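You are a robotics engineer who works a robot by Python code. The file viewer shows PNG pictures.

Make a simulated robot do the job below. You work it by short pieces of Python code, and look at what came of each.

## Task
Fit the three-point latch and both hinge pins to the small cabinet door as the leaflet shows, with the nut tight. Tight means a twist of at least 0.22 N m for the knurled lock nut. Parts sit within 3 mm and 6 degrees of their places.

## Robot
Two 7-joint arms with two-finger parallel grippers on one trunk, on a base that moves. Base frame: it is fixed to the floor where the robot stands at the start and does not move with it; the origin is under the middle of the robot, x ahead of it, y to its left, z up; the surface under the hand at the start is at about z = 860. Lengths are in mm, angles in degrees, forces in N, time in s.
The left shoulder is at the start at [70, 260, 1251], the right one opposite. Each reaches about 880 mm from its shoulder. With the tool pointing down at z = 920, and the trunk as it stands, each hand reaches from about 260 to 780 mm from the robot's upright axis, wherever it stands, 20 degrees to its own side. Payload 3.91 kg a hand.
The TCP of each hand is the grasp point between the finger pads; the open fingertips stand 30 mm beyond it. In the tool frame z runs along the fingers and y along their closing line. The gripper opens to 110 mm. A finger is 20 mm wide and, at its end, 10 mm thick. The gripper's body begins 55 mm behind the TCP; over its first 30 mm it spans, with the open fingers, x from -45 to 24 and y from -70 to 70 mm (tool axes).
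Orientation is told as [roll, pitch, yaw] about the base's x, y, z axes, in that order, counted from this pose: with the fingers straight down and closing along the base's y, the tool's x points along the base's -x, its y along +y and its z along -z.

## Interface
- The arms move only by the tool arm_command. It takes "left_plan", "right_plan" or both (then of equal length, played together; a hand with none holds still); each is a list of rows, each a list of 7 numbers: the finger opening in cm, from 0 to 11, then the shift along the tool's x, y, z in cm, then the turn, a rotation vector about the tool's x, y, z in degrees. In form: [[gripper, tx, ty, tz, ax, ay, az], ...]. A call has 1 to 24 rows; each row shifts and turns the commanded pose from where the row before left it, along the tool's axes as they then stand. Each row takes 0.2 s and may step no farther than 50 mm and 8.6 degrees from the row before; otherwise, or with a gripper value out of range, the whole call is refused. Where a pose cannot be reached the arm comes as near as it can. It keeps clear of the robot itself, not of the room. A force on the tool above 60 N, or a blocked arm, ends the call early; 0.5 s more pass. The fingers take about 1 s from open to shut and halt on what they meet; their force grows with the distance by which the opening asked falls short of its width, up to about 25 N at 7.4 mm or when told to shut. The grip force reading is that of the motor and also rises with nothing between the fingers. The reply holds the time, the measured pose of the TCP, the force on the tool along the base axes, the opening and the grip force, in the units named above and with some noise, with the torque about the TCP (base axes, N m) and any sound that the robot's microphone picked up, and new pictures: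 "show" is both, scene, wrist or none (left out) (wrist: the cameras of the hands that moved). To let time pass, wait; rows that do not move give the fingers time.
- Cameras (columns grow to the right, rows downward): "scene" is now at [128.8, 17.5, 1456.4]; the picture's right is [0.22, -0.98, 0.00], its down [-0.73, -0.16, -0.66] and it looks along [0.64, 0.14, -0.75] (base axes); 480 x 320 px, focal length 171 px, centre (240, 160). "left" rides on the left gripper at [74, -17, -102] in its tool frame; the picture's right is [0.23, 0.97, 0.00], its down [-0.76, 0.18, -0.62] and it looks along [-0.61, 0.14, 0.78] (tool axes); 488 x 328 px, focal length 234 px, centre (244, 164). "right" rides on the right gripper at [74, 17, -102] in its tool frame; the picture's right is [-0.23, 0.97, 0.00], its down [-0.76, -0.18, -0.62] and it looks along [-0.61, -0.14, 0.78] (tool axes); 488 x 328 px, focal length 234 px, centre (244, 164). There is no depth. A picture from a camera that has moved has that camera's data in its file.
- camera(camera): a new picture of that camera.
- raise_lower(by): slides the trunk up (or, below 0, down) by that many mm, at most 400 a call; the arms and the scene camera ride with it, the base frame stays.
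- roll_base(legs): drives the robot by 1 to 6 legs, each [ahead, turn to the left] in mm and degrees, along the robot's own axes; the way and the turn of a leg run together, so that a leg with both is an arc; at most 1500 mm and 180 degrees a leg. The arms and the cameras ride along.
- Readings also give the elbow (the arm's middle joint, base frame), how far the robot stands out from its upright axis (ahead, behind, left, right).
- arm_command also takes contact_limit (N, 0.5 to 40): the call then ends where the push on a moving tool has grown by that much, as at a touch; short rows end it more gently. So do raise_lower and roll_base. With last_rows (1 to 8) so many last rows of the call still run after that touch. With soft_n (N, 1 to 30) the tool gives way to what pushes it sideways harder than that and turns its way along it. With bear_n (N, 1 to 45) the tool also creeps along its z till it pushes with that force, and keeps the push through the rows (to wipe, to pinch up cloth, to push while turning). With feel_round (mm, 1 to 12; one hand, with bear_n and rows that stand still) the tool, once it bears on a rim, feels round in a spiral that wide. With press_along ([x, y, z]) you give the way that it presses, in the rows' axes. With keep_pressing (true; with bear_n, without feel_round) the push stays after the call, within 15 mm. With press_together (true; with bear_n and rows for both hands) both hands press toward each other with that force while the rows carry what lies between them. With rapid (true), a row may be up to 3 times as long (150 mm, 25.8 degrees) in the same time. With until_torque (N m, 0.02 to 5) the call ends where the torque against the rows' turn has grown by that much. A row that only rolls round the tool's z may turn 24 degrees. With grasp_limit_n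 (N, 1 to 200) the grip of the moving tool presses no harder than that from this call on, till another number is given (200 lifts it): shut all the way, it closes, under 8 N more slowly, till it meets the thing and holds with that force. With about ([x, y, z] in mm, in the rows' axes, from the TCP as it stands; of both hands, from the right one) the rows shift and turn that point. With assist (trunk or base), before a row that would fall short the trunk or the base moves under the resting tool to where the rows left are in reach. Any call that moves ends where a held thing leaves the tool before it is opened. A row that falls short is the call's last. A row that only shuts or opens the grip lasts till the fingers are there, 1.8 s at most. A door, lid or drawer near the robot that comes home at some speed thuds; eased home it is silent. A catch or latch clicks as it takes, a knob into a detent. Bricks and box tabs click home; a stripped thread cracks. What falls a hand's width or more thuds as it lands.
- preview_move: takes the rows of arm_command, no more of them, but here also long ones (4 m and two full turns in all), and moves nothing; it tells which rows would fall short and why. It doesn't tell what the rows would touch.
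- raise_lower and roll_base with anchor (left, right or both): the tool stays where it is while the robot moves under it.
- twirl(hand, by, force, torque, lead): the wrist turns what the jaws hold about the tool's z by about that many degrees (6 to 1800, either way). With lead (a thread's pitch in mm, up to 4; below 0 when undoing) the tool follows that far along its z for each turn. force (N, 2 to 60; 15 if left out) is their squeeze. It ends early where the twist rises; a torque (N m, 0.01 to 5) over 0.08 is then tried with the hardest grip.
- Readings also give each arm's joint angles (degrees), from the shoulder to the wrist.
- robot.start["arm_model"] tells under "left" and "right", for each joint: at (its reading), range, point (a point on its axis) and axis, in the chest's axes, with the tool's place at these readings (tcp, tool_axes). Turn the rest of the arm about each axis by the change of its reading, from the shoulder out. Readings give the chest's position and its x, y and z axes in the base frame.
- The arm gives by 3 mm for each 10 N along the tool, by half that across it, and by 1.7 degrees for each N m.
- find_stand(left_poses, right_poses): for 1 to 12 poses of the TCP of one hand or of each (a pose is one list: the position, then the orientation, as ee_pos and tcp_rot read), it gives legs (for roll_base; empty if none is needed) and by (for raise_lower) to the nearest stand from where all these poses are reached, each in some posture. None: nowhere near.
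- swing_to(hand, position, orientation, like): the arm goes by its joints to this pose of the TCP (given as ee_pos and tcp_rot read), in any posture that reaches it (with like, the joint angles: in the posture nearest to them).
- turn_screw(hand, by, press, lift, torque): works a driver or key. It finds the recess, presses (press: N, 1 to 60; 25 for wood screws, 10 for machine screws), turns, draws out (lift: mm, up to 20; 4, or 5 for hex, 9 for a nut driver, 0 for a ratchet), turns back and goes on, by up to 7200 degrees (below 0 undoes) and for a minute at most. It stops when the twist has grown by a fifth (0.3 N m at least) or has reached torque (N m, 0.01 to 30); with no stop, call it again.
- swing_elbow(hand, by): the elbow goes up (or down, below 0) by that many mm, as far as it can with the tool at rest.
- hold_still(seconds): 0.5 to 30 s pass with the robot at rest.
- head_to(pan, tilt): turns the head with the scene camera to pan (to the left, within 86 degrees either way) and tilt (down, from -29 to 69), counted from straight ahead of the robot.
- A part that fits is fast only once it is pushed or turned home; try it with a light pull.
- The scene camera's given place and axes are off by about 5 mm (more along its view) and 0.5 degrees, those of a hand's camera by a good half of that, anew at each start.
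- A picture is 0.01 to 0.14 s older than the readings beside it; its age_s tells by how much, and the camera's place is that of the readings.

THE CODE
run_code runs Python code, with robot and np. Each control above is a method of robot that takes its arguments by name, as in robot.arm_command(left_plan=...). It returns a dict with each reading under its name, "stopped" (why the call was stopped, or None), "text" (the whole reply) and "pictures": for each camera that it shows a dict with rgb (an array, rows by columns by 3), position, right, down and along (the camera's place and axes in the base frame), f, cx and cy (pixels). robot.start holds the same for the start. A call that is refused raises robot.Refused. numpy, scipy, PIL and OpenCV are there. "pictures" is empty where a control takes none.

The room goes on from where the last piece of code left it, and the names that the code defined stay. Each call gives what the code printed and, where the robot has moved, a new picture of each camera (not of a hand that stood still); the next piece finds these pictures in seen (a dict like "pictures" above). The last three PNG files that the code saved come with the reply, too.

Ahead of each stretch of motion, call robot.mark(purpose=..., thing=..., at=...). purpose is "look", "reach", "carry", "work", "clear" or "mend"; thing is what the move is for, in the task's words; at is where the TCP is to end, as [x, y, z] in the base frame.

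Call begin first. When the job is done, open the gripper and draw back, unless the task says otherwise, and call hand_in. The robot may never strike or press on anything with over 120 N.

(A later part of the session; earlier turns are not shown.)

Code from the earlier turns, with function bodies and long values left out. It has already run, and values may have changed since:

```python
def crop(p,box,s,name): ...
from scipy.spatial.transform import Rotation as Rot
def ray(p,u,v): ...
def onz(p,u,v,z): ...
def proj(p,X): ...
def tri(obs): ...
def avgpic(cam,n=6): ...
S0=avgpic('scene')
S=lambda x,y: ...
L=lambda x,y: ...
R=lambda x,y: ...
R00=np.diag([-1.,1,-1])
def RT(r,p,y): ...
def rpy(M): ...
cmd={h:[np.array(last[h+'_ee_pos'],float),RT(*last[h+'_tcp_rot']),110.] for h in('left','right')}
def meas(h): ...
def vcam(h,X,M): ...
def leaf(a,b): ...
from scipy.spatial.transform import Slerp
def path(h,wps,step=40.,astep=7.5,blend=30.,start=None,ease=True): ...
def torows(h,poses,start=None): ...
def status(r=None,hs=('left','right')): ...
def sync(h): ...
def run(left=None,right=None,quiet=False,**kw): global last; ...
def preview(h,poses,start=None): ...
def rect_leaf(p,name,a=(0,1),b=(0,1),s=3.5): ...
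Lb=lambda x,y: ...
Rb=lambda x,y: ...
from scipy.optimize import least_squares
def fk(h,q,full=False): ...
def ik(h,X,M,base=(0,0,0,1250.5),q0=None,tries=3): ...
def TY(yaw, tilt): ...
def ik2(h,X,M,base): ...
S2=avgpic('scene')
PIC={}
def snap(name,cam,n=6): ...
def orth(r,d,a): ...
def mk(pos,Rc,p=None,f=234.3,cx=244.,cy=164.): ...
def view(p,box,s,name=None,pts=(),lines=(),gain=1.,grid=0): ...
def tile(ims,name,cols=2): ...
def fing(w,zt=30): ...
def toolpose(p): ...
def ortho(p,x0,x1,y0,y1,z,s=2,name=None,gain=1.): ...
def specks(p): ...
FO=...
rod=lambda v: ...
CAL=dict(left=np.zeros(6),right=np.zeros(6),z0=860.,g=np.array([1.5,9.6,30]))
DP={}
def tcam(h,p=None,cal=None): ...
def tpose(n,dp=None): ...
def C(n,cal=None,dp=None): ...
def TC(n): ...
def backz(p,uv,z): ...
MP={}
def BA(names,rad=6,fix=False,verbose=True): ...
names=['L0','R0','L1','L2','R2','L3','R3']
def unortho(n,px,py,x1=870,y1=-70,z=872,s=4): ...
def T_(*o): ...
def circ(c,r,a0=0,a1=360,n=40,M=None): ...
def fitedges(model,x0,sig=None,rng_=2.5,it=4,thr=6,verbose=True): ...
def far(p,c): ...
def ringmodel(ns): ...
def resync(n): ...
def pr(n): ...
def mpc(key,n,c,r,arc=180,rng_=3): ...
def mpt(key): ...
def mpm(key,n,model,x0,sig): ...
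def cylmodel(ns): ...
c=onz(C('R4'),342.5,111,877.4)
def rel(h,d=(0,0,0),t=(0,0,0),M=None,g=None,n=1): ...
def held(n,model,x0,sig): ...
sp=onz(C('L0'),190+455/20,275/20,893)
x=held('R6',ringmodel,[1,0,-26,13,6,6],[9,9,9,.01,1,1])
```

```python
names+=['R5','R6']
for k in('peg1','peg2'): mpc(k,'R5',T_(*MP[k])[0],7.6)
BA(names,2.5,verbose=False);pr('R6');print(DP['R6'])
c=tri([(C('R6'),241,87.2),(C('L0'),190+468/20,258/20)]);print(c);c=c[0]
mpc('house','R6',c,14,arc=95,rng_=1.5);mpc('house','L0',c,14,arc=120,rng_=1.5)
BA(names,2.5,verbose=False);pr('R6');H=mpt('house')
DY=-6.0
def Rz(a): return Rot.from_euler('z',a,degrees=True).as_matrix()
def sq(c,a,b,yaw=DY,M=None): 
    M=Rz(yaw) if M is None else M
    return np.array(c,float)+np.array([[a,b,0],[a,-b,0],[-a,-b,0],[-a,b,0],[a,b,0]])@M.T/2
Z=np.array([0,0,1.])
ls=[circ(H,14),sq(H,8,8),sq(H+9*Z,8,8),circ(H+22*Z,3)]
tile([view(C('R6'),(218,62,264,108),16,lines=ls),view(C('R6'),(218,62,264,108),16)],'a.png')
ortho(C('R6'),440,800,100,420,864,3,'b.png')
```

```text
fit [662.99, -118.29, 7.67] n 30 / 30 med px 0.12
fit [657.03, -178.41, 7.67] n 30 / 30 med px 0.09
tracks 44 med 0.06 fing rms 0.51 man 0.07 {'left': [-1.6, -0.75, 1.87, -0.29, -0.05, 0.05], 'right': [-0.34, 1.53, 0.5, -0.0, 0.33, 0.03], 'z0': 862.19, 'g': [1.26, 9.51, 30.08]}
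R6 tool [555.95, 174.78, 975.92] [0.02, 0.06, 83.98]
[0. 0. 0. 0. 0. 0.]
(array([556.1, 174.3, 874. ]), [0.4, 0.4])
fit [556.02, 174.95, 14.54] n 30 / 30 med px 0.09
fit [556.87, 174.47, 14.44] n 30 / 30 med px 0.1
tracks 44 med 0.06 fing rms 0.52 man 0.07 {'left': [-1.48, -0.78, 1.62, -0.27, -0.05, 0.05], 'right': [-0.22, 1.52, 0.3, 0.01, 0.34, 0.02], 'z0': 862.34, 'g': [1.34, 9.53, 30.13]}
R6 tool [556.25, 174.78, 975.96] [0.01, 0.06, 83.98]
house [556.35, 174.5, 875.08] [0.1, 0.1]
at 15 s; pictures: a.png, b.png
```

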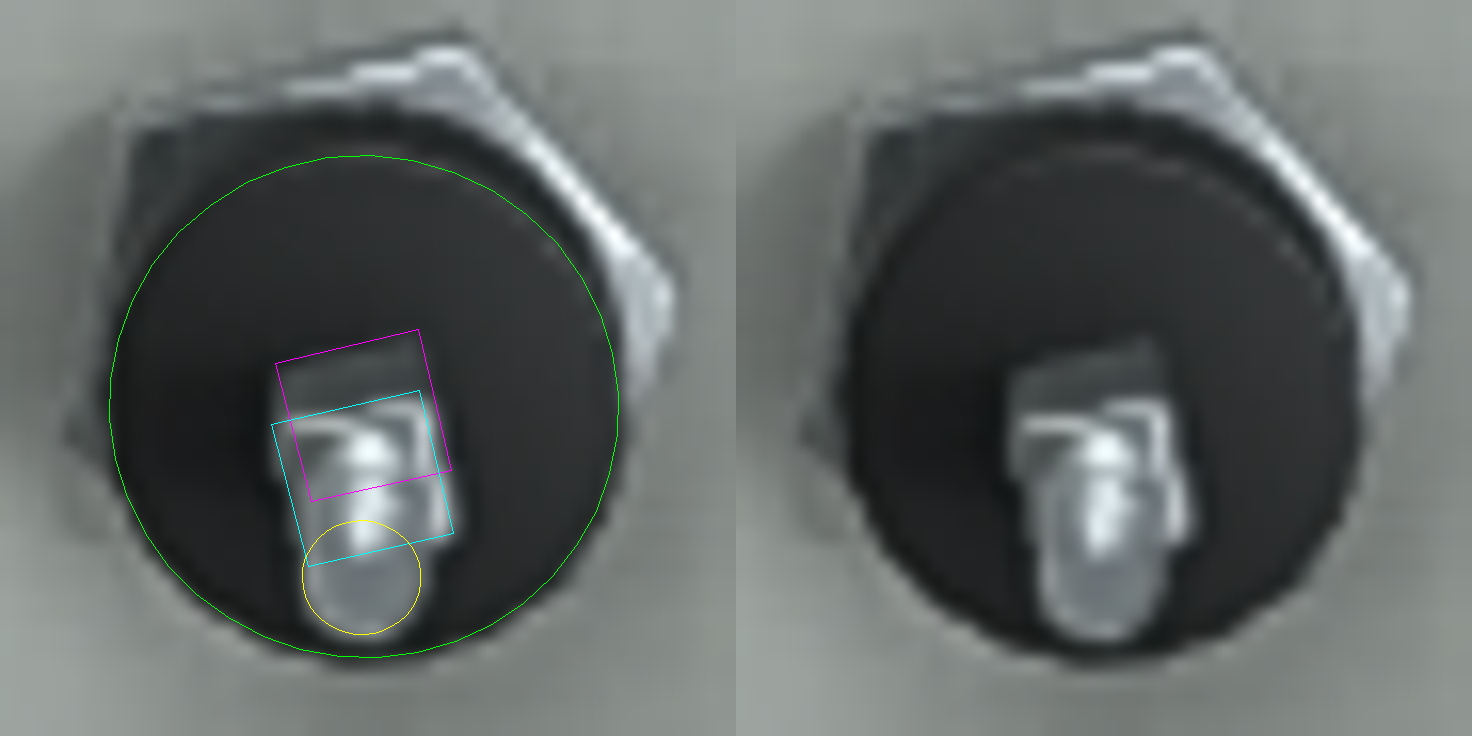

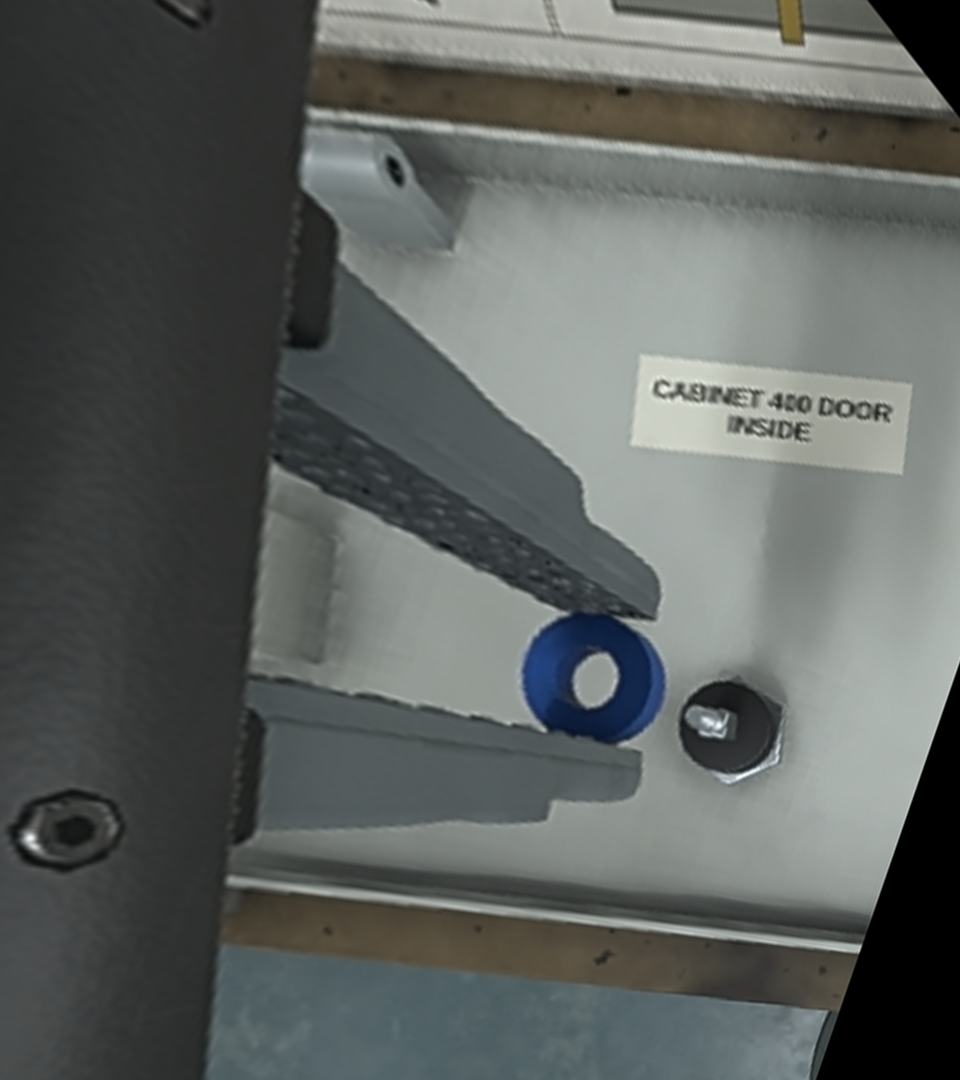

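```python
def seg(a,b,n=12,t0=.08,t1=.92): return np.array(a,float)+np.outer(np.linspace(t0,t1,n),np.array(b,float)-a)
def setmp(key,n,uv): MP[key]=[o for o in MP.get(key,[]) if o[0]!=n]+[(n,float(uv[0]),float(uv[1]))]
LAB=np.array([[800-355/3,420-641/3,864],[800-383/3,420-912/3,864],[800-474/3,420-903/3,864],[800-446/3,420-631/3,864]])
def label(n,use=(0,1,2,3),rng_=2):
    p=C(n);z=LAB[:,2]
    def m(x):
        c=np.c_[x.reshape(4,2),z];return [(p,seg(c[i],c[(i+1)%4],24 if i%2==0 else 12)) for i in range(4)]
    x=fitedges(m,LAB[:,:2].ravel(),np.full(8,3.),thr=2,rng_=rng_,verbose=False);c=np.c_[x.reshape(4,2),z]
    for i in use:setmp('lab%d'%i,n,proj(p,c[i]))
label('R6');label('L0');BA(names,2.5,verbose=False)
LAB=np.array([mpt('lab%d'%i) for i in range(4)]);H=mpt('house');pr('R6')
print(np.linalg.norm(LAB-np.roll(LAB,1,0),axis=1),np.degrees(np.arctan2(*(LAB[0]+LAB[3]-LAB[1]-LAB[2])[:2])))
resync('R6');off=np.array([1.2,-.15,-26.3])
tgt=np.array([H[0],H[1],921])-Rz(84)@[off[0],off[1],0]
robot.mark(purpose='carry',thing='blue spacer',at=tgt.tolist())
run(right=path('right',[(tgt+[0,0,30],TY(84,0)),(tgt+[0,0,12],None)],step=20),quiet=True)
run(right=rel('right',d=(0,0,-12),n=3),contact_limit=4)
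snap('R7','right');names.append('R7');pr('R7')
view(C('R7'),(40,40,340,200),5,'a.png',grid=20,lines=[circ(H,14.5),np.r_[LAB,LAB[:1]],circ(H+22*Z,3)])
```

```text
tracks 44 med 0.06 fing rms 0.53 man 0.08 {'left': [-1.65, -0.8, 1.82, -0.26, -0.03, 0.04], 'right': [-0.44, 1.4, 0.73, -0.01, 0.36, 0.02], 'z0': 862.11, 'g': [1.22, 9.5, 30.07]}
lab0 [680.95, 206.51, 864.58] [0.0, 0.0]
lab1 [671.02, 116.51, 864.79] [0.2, 0.2]
lab2 [641.22, 119.79, 864.42] [0.0, 0.0]
lab3 [650.56, 209.49, 865.38] [0.1, 0.1]
house [556.26, 174.53, 876.31] [0.2, 0.2]
R6 tool [556.23, 175.09, 975.8] [0.03, 0.03, 83.98]
[30.5 90.5 30.  90.2] 6.1204368841836425
t 17.3 stopped None
right pos [555.6, 174.8, 917.7] rot [0.2, 0.0, 83.9] F [-0.2, -0.1, -0.3] T [0.0, 0.06, 0.02] w 25.4 gf 14.6
  >> right joints allow a turn about the tool's z of: [50.0, -310.0]
R7 tool [555.58, 176.05, 920.13] [0.05, 0.04, 84.07]
at 17 s; pictures: scene, right, a.png
```

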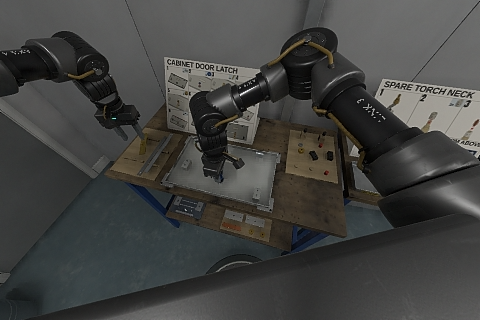

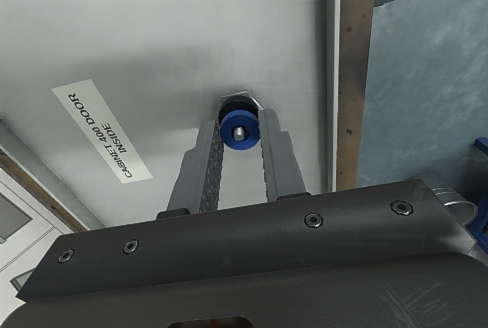

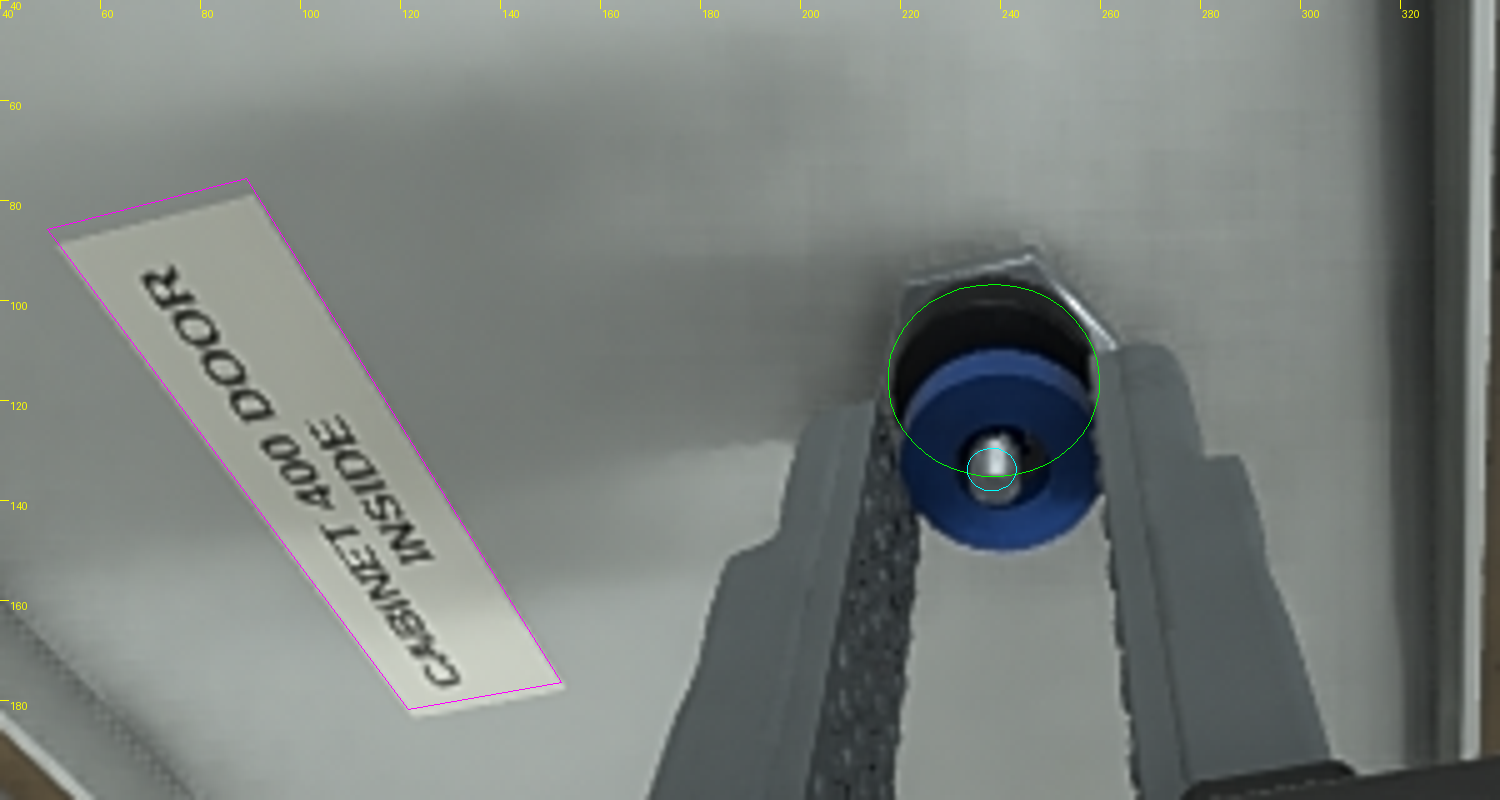

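```python
import inspect
for h in('left','right'):
    print(h,[(n,(toolpose(p)[1].T@(toolpose(p)[0]-p['X'])).round(1).tolist()) for n,p in PIC.items() if p['cam']==h and 'X' in p])
PS=[.8,.8,.7,.08,.08,.08]
def BA(names,rad=2.5,verbose=False):
    pts=[]
    for n in names:
        if 'sp' not in PIC[n]:PIC[n]['sp']=specks(PIC[n])
        if len(PIC[n]['sp'])==0: continue
        G,t=backz(C(n),PIC[n]['sp'],CAL['z0'])
        pts+=[(n,uv,g) for uv,g,tt in zip(PIC[n]['sp'],G,t) if ontable(g) and tt>0]
    tr=[]
    for n,uv,g in pts:
        ds=[np.linalg.norm(np.mean([x[2] for x in t],0)-g) if all(x[0]!=n for x in t) else 99 for t in tr]
        if ds and min(ds)<rad: tr[int(np.argmin(ds))].append((n,uv,g))
        else: tr.append([(n,uv,g)])
    tr=[t for t in tr if len(t)>1]
    ob={n:(np.array([i for i,t in enumerate(tr) for x in t if x[0]==n],int),np.array([x[1] for t in tr for x in t if x[0]==n]).reshape(-1,2)) for n in names}
    mp=[[x for x in o if x[0] in names] for o in MP.values()];mp=[o for o in mp if len(o)>1]
    mo={n:(np.array([i for i,t in enumerate(mp) for x in t if x[0]==n],int),np.array([x[1:] for t in mp for x in t if x[0]==n]).reshape(-1,2)) for n in names}
    def un(x): return dict(left=x[:6],right=x[6:12],z0=x[12],g=x[13:16]),{n:x[16+6*i:22+6*i] for i,n in enumerate(names)}
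    def rob(r,s): return np.sign(r)*s*np.sqrt(np.log1p((r/s)**2))
    def f(x,raw=False):
        cal,dp=un(x);cs={n:C(n,cal,dp) for n in names};Sm=np.zeros((len(tr),3));Wm=np.zeros(len(tr));A=np.zeros((len(mp),3,3));b=np.zeros((len(mp),3))
        for n in names:
            i,uv=ob[n]
            if len(i): G,t=backz(cs[n],uv,cal['z0']);Sm[i]+=G/t[:,None]**2;Wm[i]+=1/t**2
            i,uv=mo[n]
            if len(i):
                G,t=backz(cs[n],uv,875);d=G-cs[n]['position'];d/=np.linalg.norm(d,axis=1)[:,None]
                Mm=(np.eye(3)-d[:,:,None]*d[:,None,:])/t[:,None,None]**2;A[i]+=Mm;b[i]+=Mm@cs[n]['position']
        Sm/=Wm[:,None];Xm=np.linalg.solve(A,b[...,None])[...,0]
        r1=np.concatenate([(proj(cs[n],Sm[ob[n][0]])-ob[n][1]).ravel() for n in names if len(ob[n][0])])
        r3=np.concatenate([(proj(cs[n],Xm[mo[n][0]])-mo[n][1]).ravel() for n in names if len(mo[n][0])])
        tc={h:tcam(h,None,cal) for h in('left','right')}
        r2=np.concatenate([proj(tc[h],[sx*cal['g'][1],sy*(w/2+cal['g'][0]),cal['g'][2]])-(u,v) for h,w,sy,sx,u,v in FO])
        if raw:return r1,r2,r3
        pr_=[x[:12]/np.tile([2.5,2.5,2.5,.3,.3,.3],2),(x[13:16]-[1.5,9.7,30])/[1,.5,.7],x[16:]/np.tile(PS,len(names))]
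        return np.concatenate([rob(r1/.15,2),r2/.7,rob(r3/.15,3)]+pr_)
    x0=np.r_[CAL['left'],CAL['right'],CAL['z0'],CAL['g'],np.concatenate([DP.get(n,np.zeros(6)) for n in names])]
    s=least_squares(f,x0,max_nfev=20);cal,dp=un(s.x);CAL.update(cal);DP.update(dp)
    r1,r2,r3=f(s.x,True)
    print('BA tracks',len(tr),'med',np.median(abs(r1)).round(2),'fing',r2.std().round(2),'man',r3.std().round(2),{k:np.round(v,2).tolist() for k,v in CAL.items()})
    if verbose:
        for n in names:print(n,len(ob[n][0]),len(mo[n][0]),DP[n].round(2).tolist())
def ontable(g):
    d=Rz(6.1)@(g-[556,174.5,0])  # door axes
    if not(-100<d[0]<430 and -455<d[1]<455):return False
    if -62<d[0]<192 and abs(d[1])<203:return False
    if 93<d[0]<352 and -443<d[1]<-236:return False
    if -66<d[0]<165 and 248<d[1]<432:return False
    return True
label('R7',rng_=4);BA(names,verbose=True)
LAB=np.array([mpt('lab%d'%i) for i in range(4)]);H=mpt('house');pr('R7')
x=fitedges(ringmodel(['R7']),[H[0],H[1],894,13,6.2,6],[9,9,9,.01,1,1])
view(C('R7'),(205,80,275,160),12,'a.png',lines=[circ(H,14.4),circ(H+22*Z,3),circ(x[:3],6.2),circ([H[0],H[1],x[2]],6.2)])
```

```text
left [('L3', [-1.0, -0.2, -0.4])]
right [('R3', [-2.1, -1.2, -2.3]), ('R4', [-0.4, -1.0, -2.7]), ('R5', [-0.1, 0.2, -2.0]), ('R6', [0.5, 0.4, -1.9]), ('R7', [-1.2, 0.2, -2.4])]
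BA tracks 45 med 0.04 fing 0.5 man 0.05 {'left': [-1.78, -0.68, 1.68, -0.2, -0.05, 0.01], 'right': [-0.12, 1.56, 0.43, -0.07, 0.32, 0.01], 'z0': 862.34, 'g': [1.28, 9.51, 30.04]}
L0 16 5 [0.53, 0.27, 0.99, -0.0, -0.04, -0.08]
R0 12 4 [-0.29, 0.52, -0.47, -0.05, 0.01, 0.02]
L1 19 0 [0.44, -0.28, -0.06, 0.02, 0.01, 0.05]
L2 2 0 [0.51, 0.65, 0.33, 0.04, -0.03, -0.01]
R2 31 0 [-0.13, 0.52, 0.1, -0.01, -0.01, 0.0]
L3 9 0 [-0.73, -1.25, 0.14, -0.06, 0.02, 0.05]
R3 11 4 [-0.77, 0.09, -0.22, 0.1, 0.04, 0.05]
R4 4 4 [0.21, -0.12, -0.3, -0.06, -0.04, 0.0]
R5 2 2 [-0.17, -0.45, -0.46, 0.03, 0.03, -0.03]
R6 2 5 [0.56, 1.11, -0.35, 0.03, -0.0, 0.03]
R7 2 4 [-0.16, -1.08, 0.32, -0.01, -0.0, -0.02]
lab0 [680.05, 206.46, 866.58] [0.1, 0.0, 0.1]
lab1 [669.98, 116.99, 867.15] [0.1, 0.1, 0.0]
lab2 [640.24, 120.29, 867.14] [0.0, 0.1, 0.0]
lab3 [650.07, 209.44, 866.85] [0.1, 0.0, 0.1]
house [556.13, 174.61, 878.05] [0.0, 0.0]
R7 tool [555.42, 174.98, 920.45] [0.05, 0.05, 84.05]
fit [555.44, 175.56, 894.88, 13.0, 5.91, 6.13] n 50 / 52 med px 0.1
at 17 s; pictures: a.png
```

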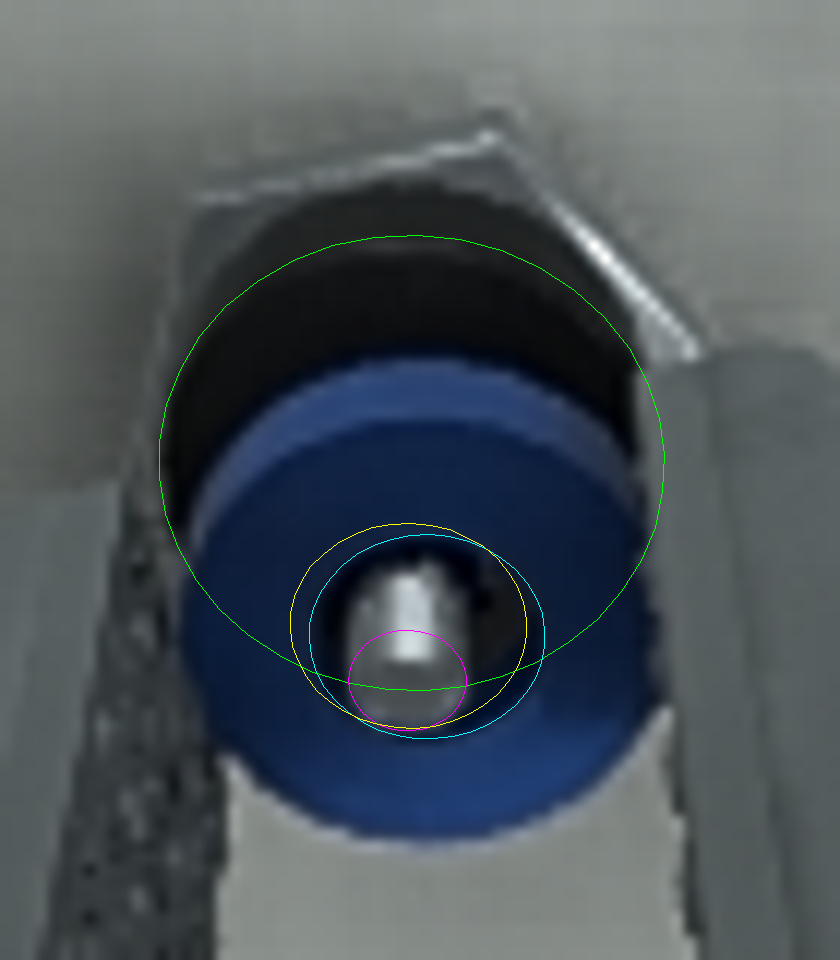

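```python
def chain(h,*steps):
    """steps: dicts for rel(); returns the poses without changing cmd"""
    sv=list(cmd[h]);out=[]
    for s in steps:
        out+=rel(h,**s);cmd[h]=list(out[-1])
    cmd[h]=sv;return out
resync('R7')
robot.mark(purpose='carry',thing='blue spacer',at=[556.1,174.1,909])
run(right=chain('right',dict(d=(.75,-.9,0)),dict(d=(0,0,-12),n=6)),contact_limit=3)
snap('R8','right');names.append('R8');label('R8',rng_=4);pr('R8')
def loc(n,verbose=True):
    """correct one picture's pose on known landmarks"""
    o=[(T_(*[y for y in v if y[0]!=n])[0],x[1:]) for v in MP.values() for x in v if x[0]==n and len(v)>2]
    X=np.array([a for a,b in o]);uv=np.array([b for a,b in o])
    f=lambda d:np.r_[(proj(C(n,None,{n:d}),X)-uv).ravel()/.15,d/PS]
    s=least_squares(f,np.zeros(6),loss='soft_l1');DP[n]=s.x
    if verbose: print('loc',n,len(o),s.x.round(2).tolist(),'rms',(s.fun[:-6].std()*.15).round(2));pr(n)
loc('R8')
x=fitedges(ringmodel(['R8']),[H[0],H[1],884,13,6.2,6],[9,9,9,.01,1,1])
view(C('R8'),(205,90,275,170),12,'a.png')
```

```text
t 19.5 stopped stopped in row 7 (right hand): the force on the tool changed by as much as was asked; the commanded pose now lies on the row's line, as far along as the tool got
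right pos [556.1, 174.4, 907.1] rot [0.2, 0.1, 83.9] F [0.6, -0.7, 0.8] T [0.0, 0.0, -0.01] w 25.4 gf 14.8
  >> right joints allow a turn about the tool's z of: [50.0, -310.0]
  >> stopped in row 7 (right hand): the force on the tool changed by as much as was asked; the commanded pose now lies on the row's line, as far along as the tool got
R8 tool [555.36, 174.3, 908.55] [0.11, 0.09, 83.92]
loc R8 4 [0.2, 0.04, 1.4, -0.02, -0.02, 0.03] rms 0.06
R8 tool [555.56, 174.34, 909.95] [0.09, 0.11, 83.95]
fit [555.53, 174.69, 884.75, 13.0, 5.94, 5.62] n 48 / 52 med px 0.14
at 20 s; pictures: scene, right, a.png
```

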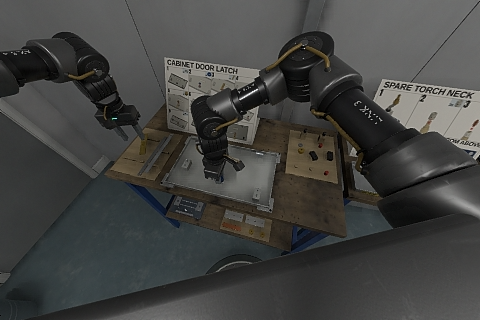

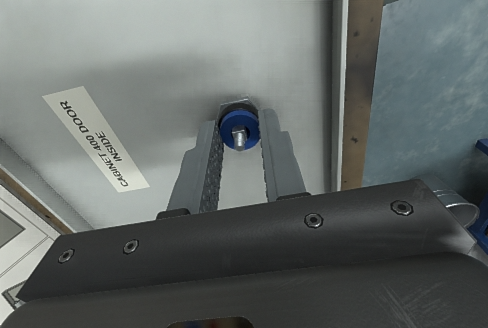

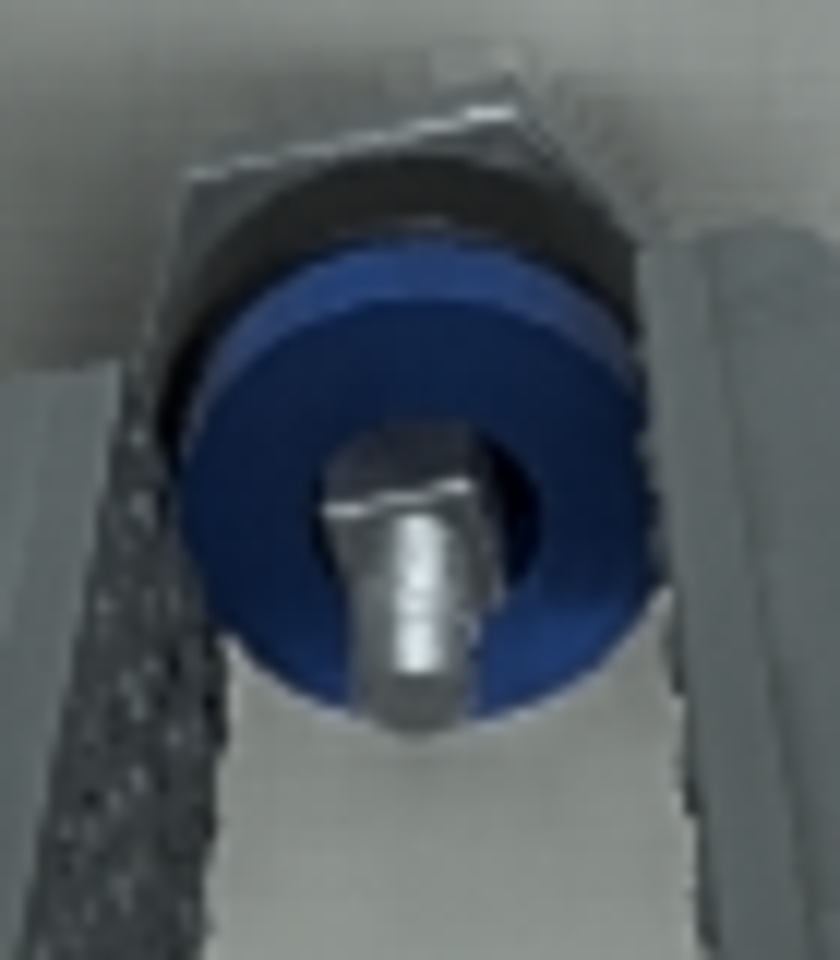

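```python
l3=lambda x,y:('L3',60+x/4.5,y/4.5)
l0=lambda x,y:('L0',290+x/7,10+y/7)
cp={}
for k,a,b in(('t1',(858,375),(671,667)),('t2',(963,386),(762,661)),('f1',(784,796),(595,1017)),('f2',(871,802),(667,1014)),('hole',(850,678),(654,907)),('p1',(870,595),(702,838)),('p2',(832,792),(656,1008)),
   ('batten1',(905,122),(727,497)),('batten2',(1270,425),(1035,628)),('boardc',(189,600),(72,966)),('rodAcorner',(328,652),(214,978)),('battenA',(379,205),(322,645))):
    cp[k],e=T_(l3(*a),l0(*b));print(k,cp[k],e)
def camM(x): return Rot.from_euler('xyz',[x[5],x[4],x[3]],degrees=True).as_matrix()
def cammodel(ns,full=False):
    def m(x): # hole centre on top face, yaw,pitch,roll, tongue len, tail len, width
        M=camM(x);T=lambda P:x[:3]+np.array(P,float)@M.T;a,b,w=x[6],x[7],x[8]/2;o=[]
        for n in ns:
            p=C(n);c=M.T@(p['position']-x[:3])
            zr=-4 if c[1]<-w else 0;zl=-4 if c[1]>w else 0
            o+=[(p,T(seg([-a,-w,zr],[b,-w,zr],30))),(p,T(seg([-a,w,zl],[b,w,zl],30))),(p,T(seg([b,-w,0],[b,w,0],8))),(p,T(seg([-a,-w,-4 if c[0]<-a else 0],[-a,w,-4 if c[0]<-a else 0],8)))]
        return o
    return m
d=(cp['f1']+cp['f2']-cp['t1']-cp['t2'])/2;print(np.linalg.norm(d),np.degrees(np.arctan2(d[1],d[0])),np.degrees(np.arcsin(d[2]/np.linalg.norm(d))))
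m=cammodel(['L3','L0']);xc=fitedges(m,[*cp['hole'],19,-5,0,75,35,22],[3,3,3,3,3,2,1,1,2],rng_=1.5)
tile([view(C('L3'),(215,65,295,190),8,lines=[l for p,l in m(xc)[:4]],gain=1.6),view(C('L3'),(215,65,295,190),8,gain=1.6)],'a.png')
```

```text
t1 [630.1 516.6 874. ] [0.6, 0.6]
t2 [621.3 536.9 877.3] [0.1, 0.1]
f1 [731.7 550.1 891.1] [1.0, 1.0]
f2 [727.5 574.3 886.3] [0.1, 0.1]
hole [695.5 550.3 883.1] [0.4, 0.4]
p1 [665.8 538.8 896.2] [0.0, 0.0]
p2 [718.7 557.5 900. ] [0.0, 0.0]
batten1 [584.7 500.9 876.7] [0.0, 0.0]
batten2 [596.2 599.  880.1] [0.2, 0.2]
boardc [761.7 396.  870.6] [0.1, 0.1]
rodAcorner [747.2 433.1 885.9] [0.4, 0.4]
battenA [644.  418.8 878.4] [0.2, 0.2]
110.5940907940673 18.859674968898922 6.76081148937902
fit [695.63, 550.24, 886.67, 18.39, -6.83, -5.39, 74.87, 34.93, 23.14] n 141 / 152 med px 0.21
at 20 s; pictures: a.png
```

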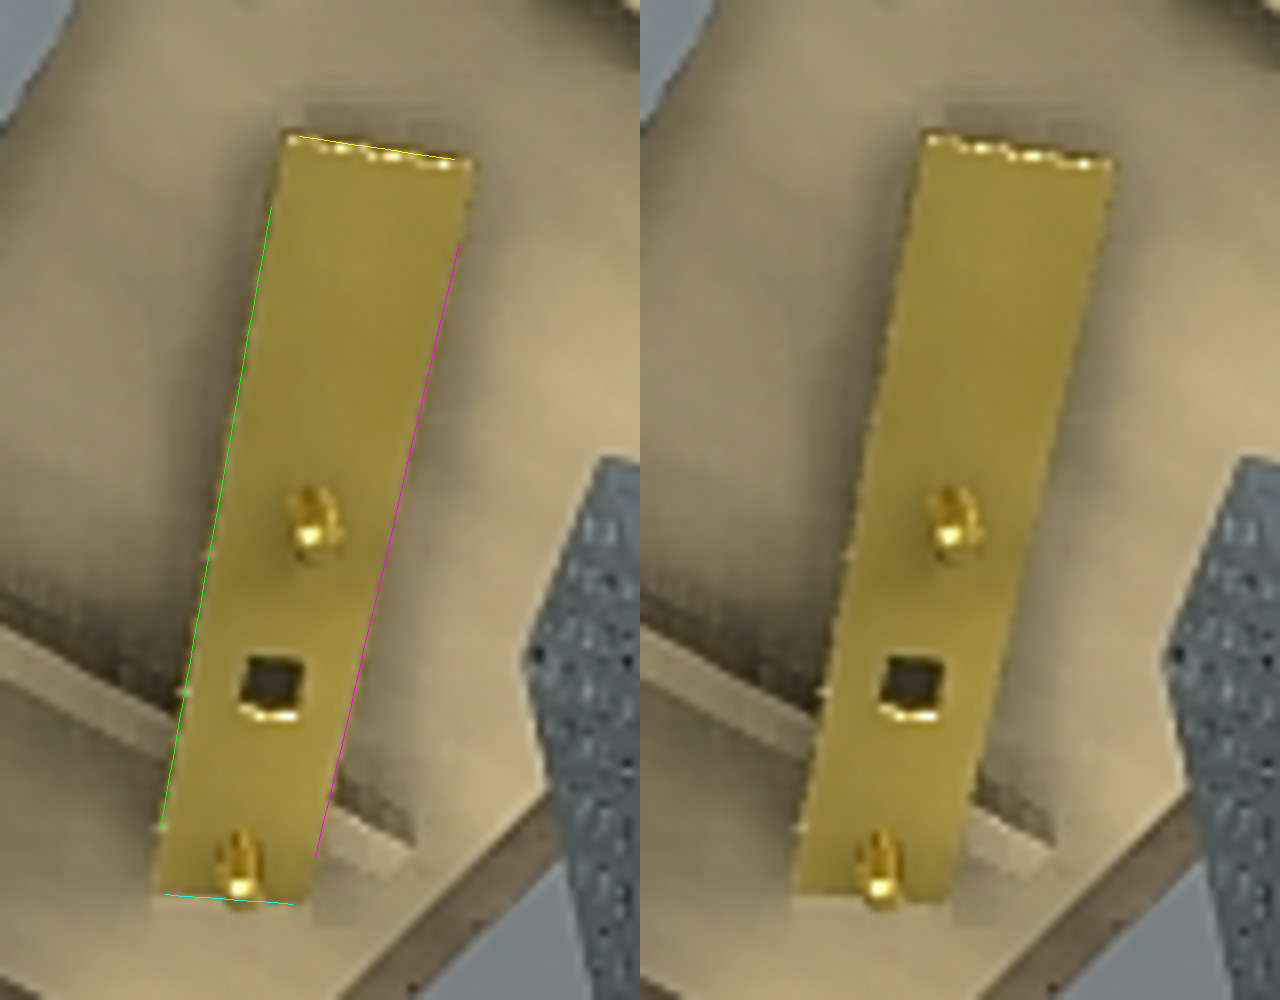

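```python
resync('R8');resync('L3')
Mc=Rot.from_euler('xyz',[-2.3,-5.1,18.4],degrees=True).as_matrix()
hc=np.array([695.6,550.3,882])
gp=hc+Mc@[-19,0,24.5+16]
robot.mark(purpose='clear',thing='blue spacer',at=[556,174,960])
run(right=rel('right',g=34),quiet=True)
robot.mark(purpose='reach',thing='cam',at=gp.tolist())
run(right=path('right',[(cmd['right'][0]+[0,0,70],None),([770,-130,1000],TY(174,0)),([781.6,-144.2,965],None)]),
    left=path('left',[(gp+Mc@[0,0,30],Mc@R00,36),(gp,None)],step=16))
snap('R9','right');snap('L4','left');names+=['R9','L4'];BA(names,3);pr('L4');pr('R9')
view(C('L4'),(170,30,330,200),7,'a.png',gain=1.8,grid=10)
view(C('R9'),(100,0,400,200),5,'b.png',gain=1.1,grid=20)
```

```text
t 24.2 stopped None
left pos [674.2, 545.6, 921.4] rot [-2.0, -5.2, 18.4] F [0.4, 0.1, -0.6] T [0.03, -0.01, 0.0] w 35.9 gf 0.1
right pos [782.4, -144.8, 965.0] rot [0.1, -0.2, 174.1] F [0.1, -0.5, -0.2] T [-0.01, 0.01, 0.0] w 34.3 gf 0.2
  >> left joints allow a turn about the tool's z of: [310.0, -80.0]
  >> right joints allow a turn about the tool's z of: [190.0, -160.0]
BA tracks 54 med 0.06 fing 0.53 man 0.05 {'left': [-1.83, -0.65, 1.6, -0.17, -0.05, 0.01], 'right': [-0.17, 1.3, 0.66, -0.06, 0.39, 0.03], 'z0': 862.27, 'g': [1.25, 9.51, 30.06]}
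L4 tool [674.2, 546.08, 921.34] [-2.05, -5.12, 18.39]
R9 tool [781.48, -144.55, 967.52] [0.13, -0.16, 174.14]
at 24 s; pictures: scene, right, left, a.png, b.png
```

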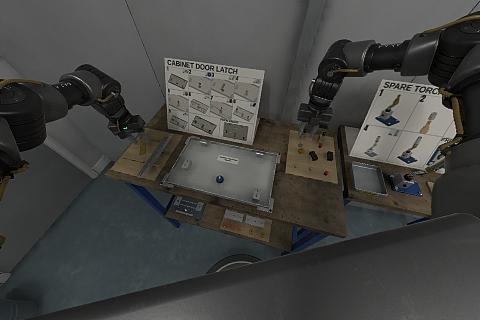

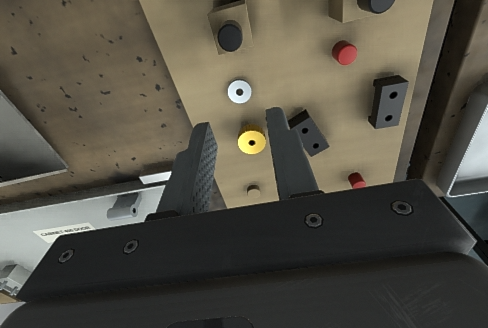

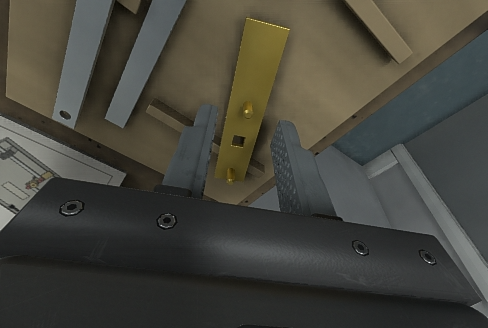

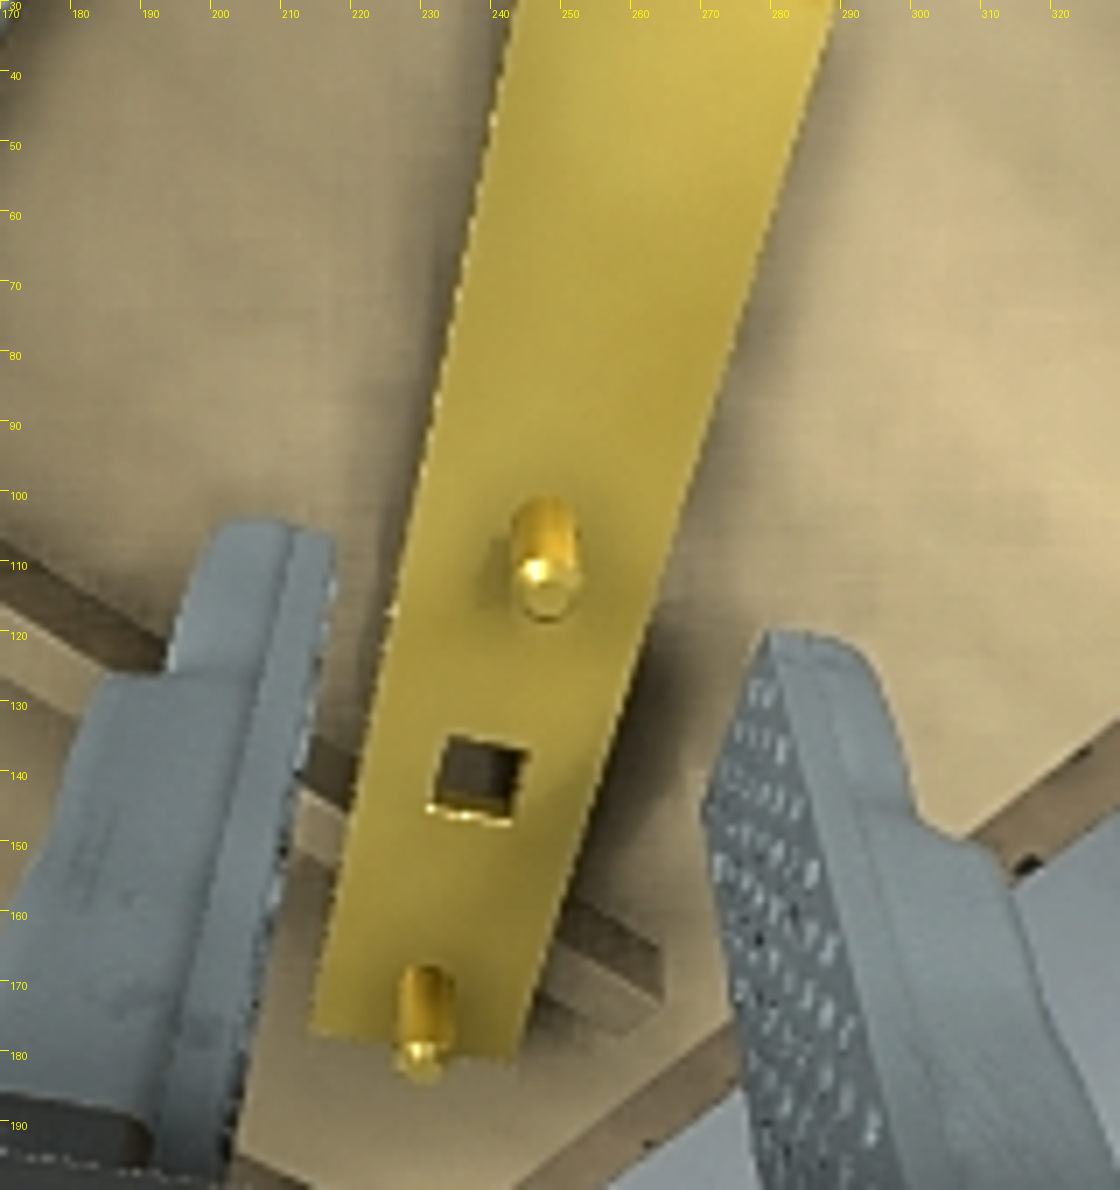

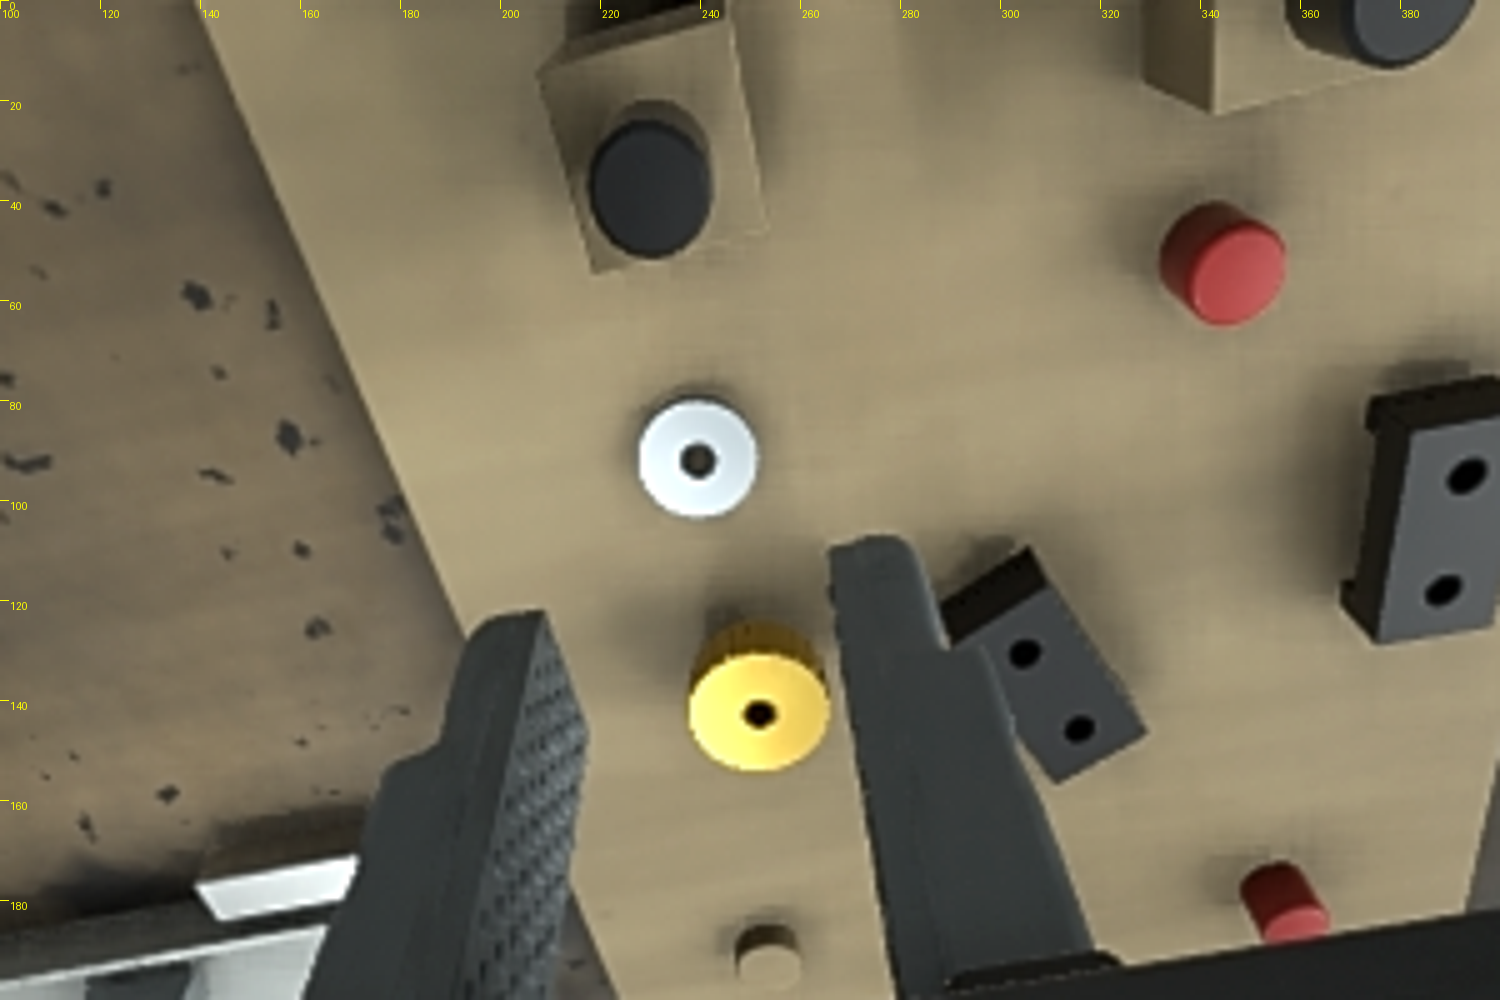

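```python
def quad(key,n,c4,use=(0,1,2,3),rng_=2,thr=2):
    p=C(n);c4=np.array(c4);z=c4[:,2]
    def m(x):
        c=np.c_[x.reshape(4,2),z];return [(p,seg(c[i],c[(i+1)%4],12,.15,.85)) for i in range(4)]
    x=fitedges(m,c4[:,:2].ravel(),np.full(8,3.),thr=thr,rng_=rng_,verbose=False);c=np.c_[x.reshape(4,2),z]
    for i in use:setmp(key+'%d'%i,n,proj(p,c[i]))
    return c
c=onz(C('L4'),65,115,882);mpc('rodAh','L4',c,3.3,rng_=2);c=onz(C('L3'),60+369/4.5,640/4.5,882);mpc('rodAh','L3',c,3.3,rng_=1.5)
setmp('camh','L4',(170+479/7,30+780/7));setmp('camh',*[l3(850,679)[0],l3(850,679)[1:]])
setmp('camp2','L4',(170+423/7,30+1066/7));setmp('camp2','L3',l3(833,796)[1:])
BA(names,2.5);pr('L4');mpt('rodAh');mpt('camh');mpt('camp2')
CT=4.
def cammodel(ns,segs=None):
    def m(x): # hole centre on top face, yaw,pitch,roll, tongue len, tail len, width, hole
        M=camM(x);T=lambda P:x[:3]+np.array(P,float)@M.T;a,b,w,s=x[6],x[7],x[8]/2,x[9]/2;o=[]
        for n in ns:
            p=C(n);c=M.T@(p['position']-x[:3])
            zr=-CT if c[1]<-w else 0;zl=-CT if c[1]>w else 0;zt=-CT if c[0]<-a else 0
            for u0,u1 in (segs or [(-72,33)]):
                o+=[(p,T(seg([u0,-w,zr],[u1,-w,zr],20,0,1))),(p,T(seg([u0,w,zl],[u1,w,zl],20,0,1)))]
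            o+=[(p,T(seg([b,-w,0],[b,-4,0],4,.2,.8))),(p,T(seg([b,w,0],[b,4,0],4,.2,.8))),(p,T(seg([-a,-w,zt],[-a,w,zt],10)))]
            if n!='L0':
                h=np.array([[s,s,0],[-s,s,0],[-s,-s,0],[s,-s,0]])
                o+=[(p,T(seg(h[i],h[i+1],6,.2,.8))) for i in range(3)]
        return o
    return m
m=cammodel(['L4','L3','L0']);xc=fitedges(m,[*T_(*MP['camh'])[0],18.4,-5.1,-2.3,75,35,22,8.6],[3,3,3,3,3,2,1,1,2,1],rng_=2,thr=3)
X,M=tpose('L4');print('hole in tool',M.T@(xc[:3]-X))
def campins(x,h=14,r=3,d=28):
    M=camM(x);return [circ(x[:3]+M@[s*d,0,z],r,M=M) for s in(-1,1) for z in(0,h)]
view(C('L4'),(190,10,310,195),7,'a.png',lines=[l for p,l in m(xc)[:8]]+campins(xc),gain=1.6)
```

```text
fit [743.38, 439.8, 3.5] n 30 / 30 med px 0.09
fit [742.82, 440.86, 3.36] n 30 / 30 med px 0.05
BA tracks 54 med 0.06 fing 0.54 man 0.07 {'left': [-1.8, -0.68, 1.57, -0.17, -0.04, 0.01], 'right': [-0.13, 1.31, 0.68, -0.07, 0.39, 0.03], 'z0': 862.27, 'g': [1.27, 9.51, 30.08]}
L4 tool [674.29, 545.97, 921.37] [-2.02, -5.1, 18.41]
rodAh [740.04, 441.38, 885.27] [0.0, 0.0]
camh [695.71, 550.7, 883.22] [0.1, 0.1]
camp2 [718.33, 558.37, 901.39] [0.3, 0.3]
fit [693.54, 549.77, 886.0, 18.46, -7.11, -4.49, 72.68, 36.6, 23.35, 8.34] n 204 / 210 med px 0.23
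hole in tool [-16.2  -1.2  37. ]
at 24 s; pictures: a.png
```

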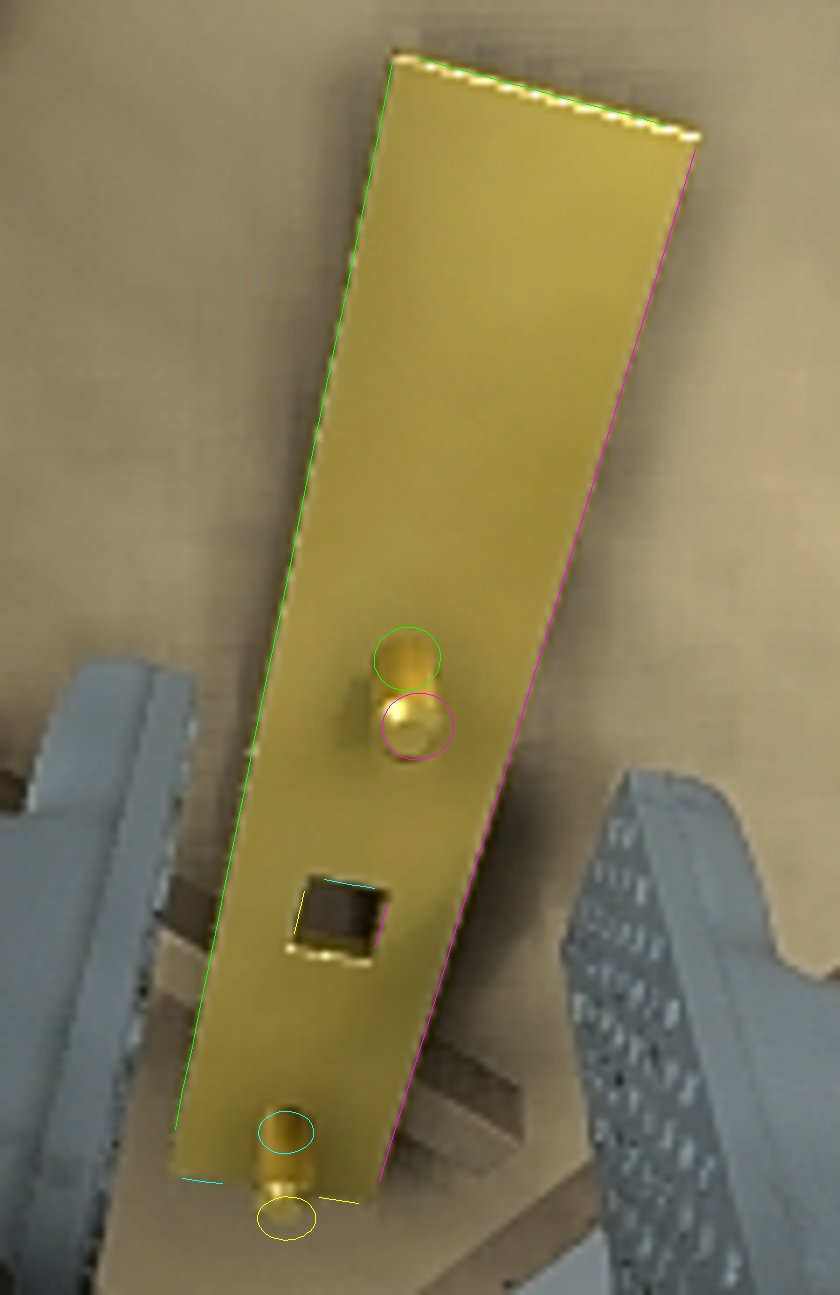

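```python
def campts(x):
    a,b,w,s,d,h=x[6],x[7],x[8]/2,x[9]/2,x[10],x[11]
    return x[:3]+np.array([[-a,-w,0],[-a,w,0],[b,-w,0],[b,w,0],[-s,-s,0],[-s,s,0],[s,s,0],[s,-s,0],[-d,0,h],[d,0,h]])@camM(x).T
o4=np.array([(392,59),(701,138),(170,1171),(375,1201),(309,876),(391,891),(372,965),(288,950),(411,731),(285,1208)])/7+(190,10)
o3=np.array([(281,139),(476,164),(151,893),(311,897),(247,654),(307,660),(298,719),(238,713),(313,543),(241,894)])/8+(215,65)
o0=np.array([(671,667),(762,661),(598,1020),(669,1014),(704,840),(658,1010)])/7+(290,10)
x0=np.array([695.7,550.7,883,18.4,-5.5,-2.5,75,36,24,8.8,28,14])
for sg in([9,9,9,9,9,9,3,3,3,3,3,3],[9,9,9,9,9,9,3,3,.05,3,.05,3]):
    s=least_squares(lambda x:np.r_[(proj(C('L4'),campts(x))-o4).ravel()/.3,(proj(C('L3'),campts(x))-o3).ravel()/.3,(proj(C('L0'),campts(x)[[0,1,2,3,8,9]])-o0).ravel()/.4,(x-x0)/sg])
    print(s.x.round(2).tolist(),s.fun.std(),np.sqrt(np.diag(np.linalg.inv(s.jac.T@s.jac))).round(2).tolist())
xc=s.x;print('hole in tool',M.T@(xc[:3]-X))
print(T_(('L4',170+661/7,30+946/7),('L3',215+414/8,65+832/8)),T_(('L4',170+664/7,30+1002/7),('L3',215+418/8,65+848/8)))
view(C('L4'),(0,0,220,170),7,'a.png',gain=1.8,grid=10)
```

```text
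Traceback (most recent call last):
  File "code27", line 10, in <module>
    s=least_squares(lambda x:np.r_[(proj(C('L4'),campts(x))-o4).ravel()/.3,(proj(C('L3'),campts(x))-o3).ravel()/.3,(proj(C('L0'),campts(x)[[0,1,2,3,8,9]])-o0).ravel()/.4,(x-x0)/sg])
TypeError: least_squares() missing 1 required positional argument: 'x0'
at 24 s; pictures: none, as the robot has not moved
```

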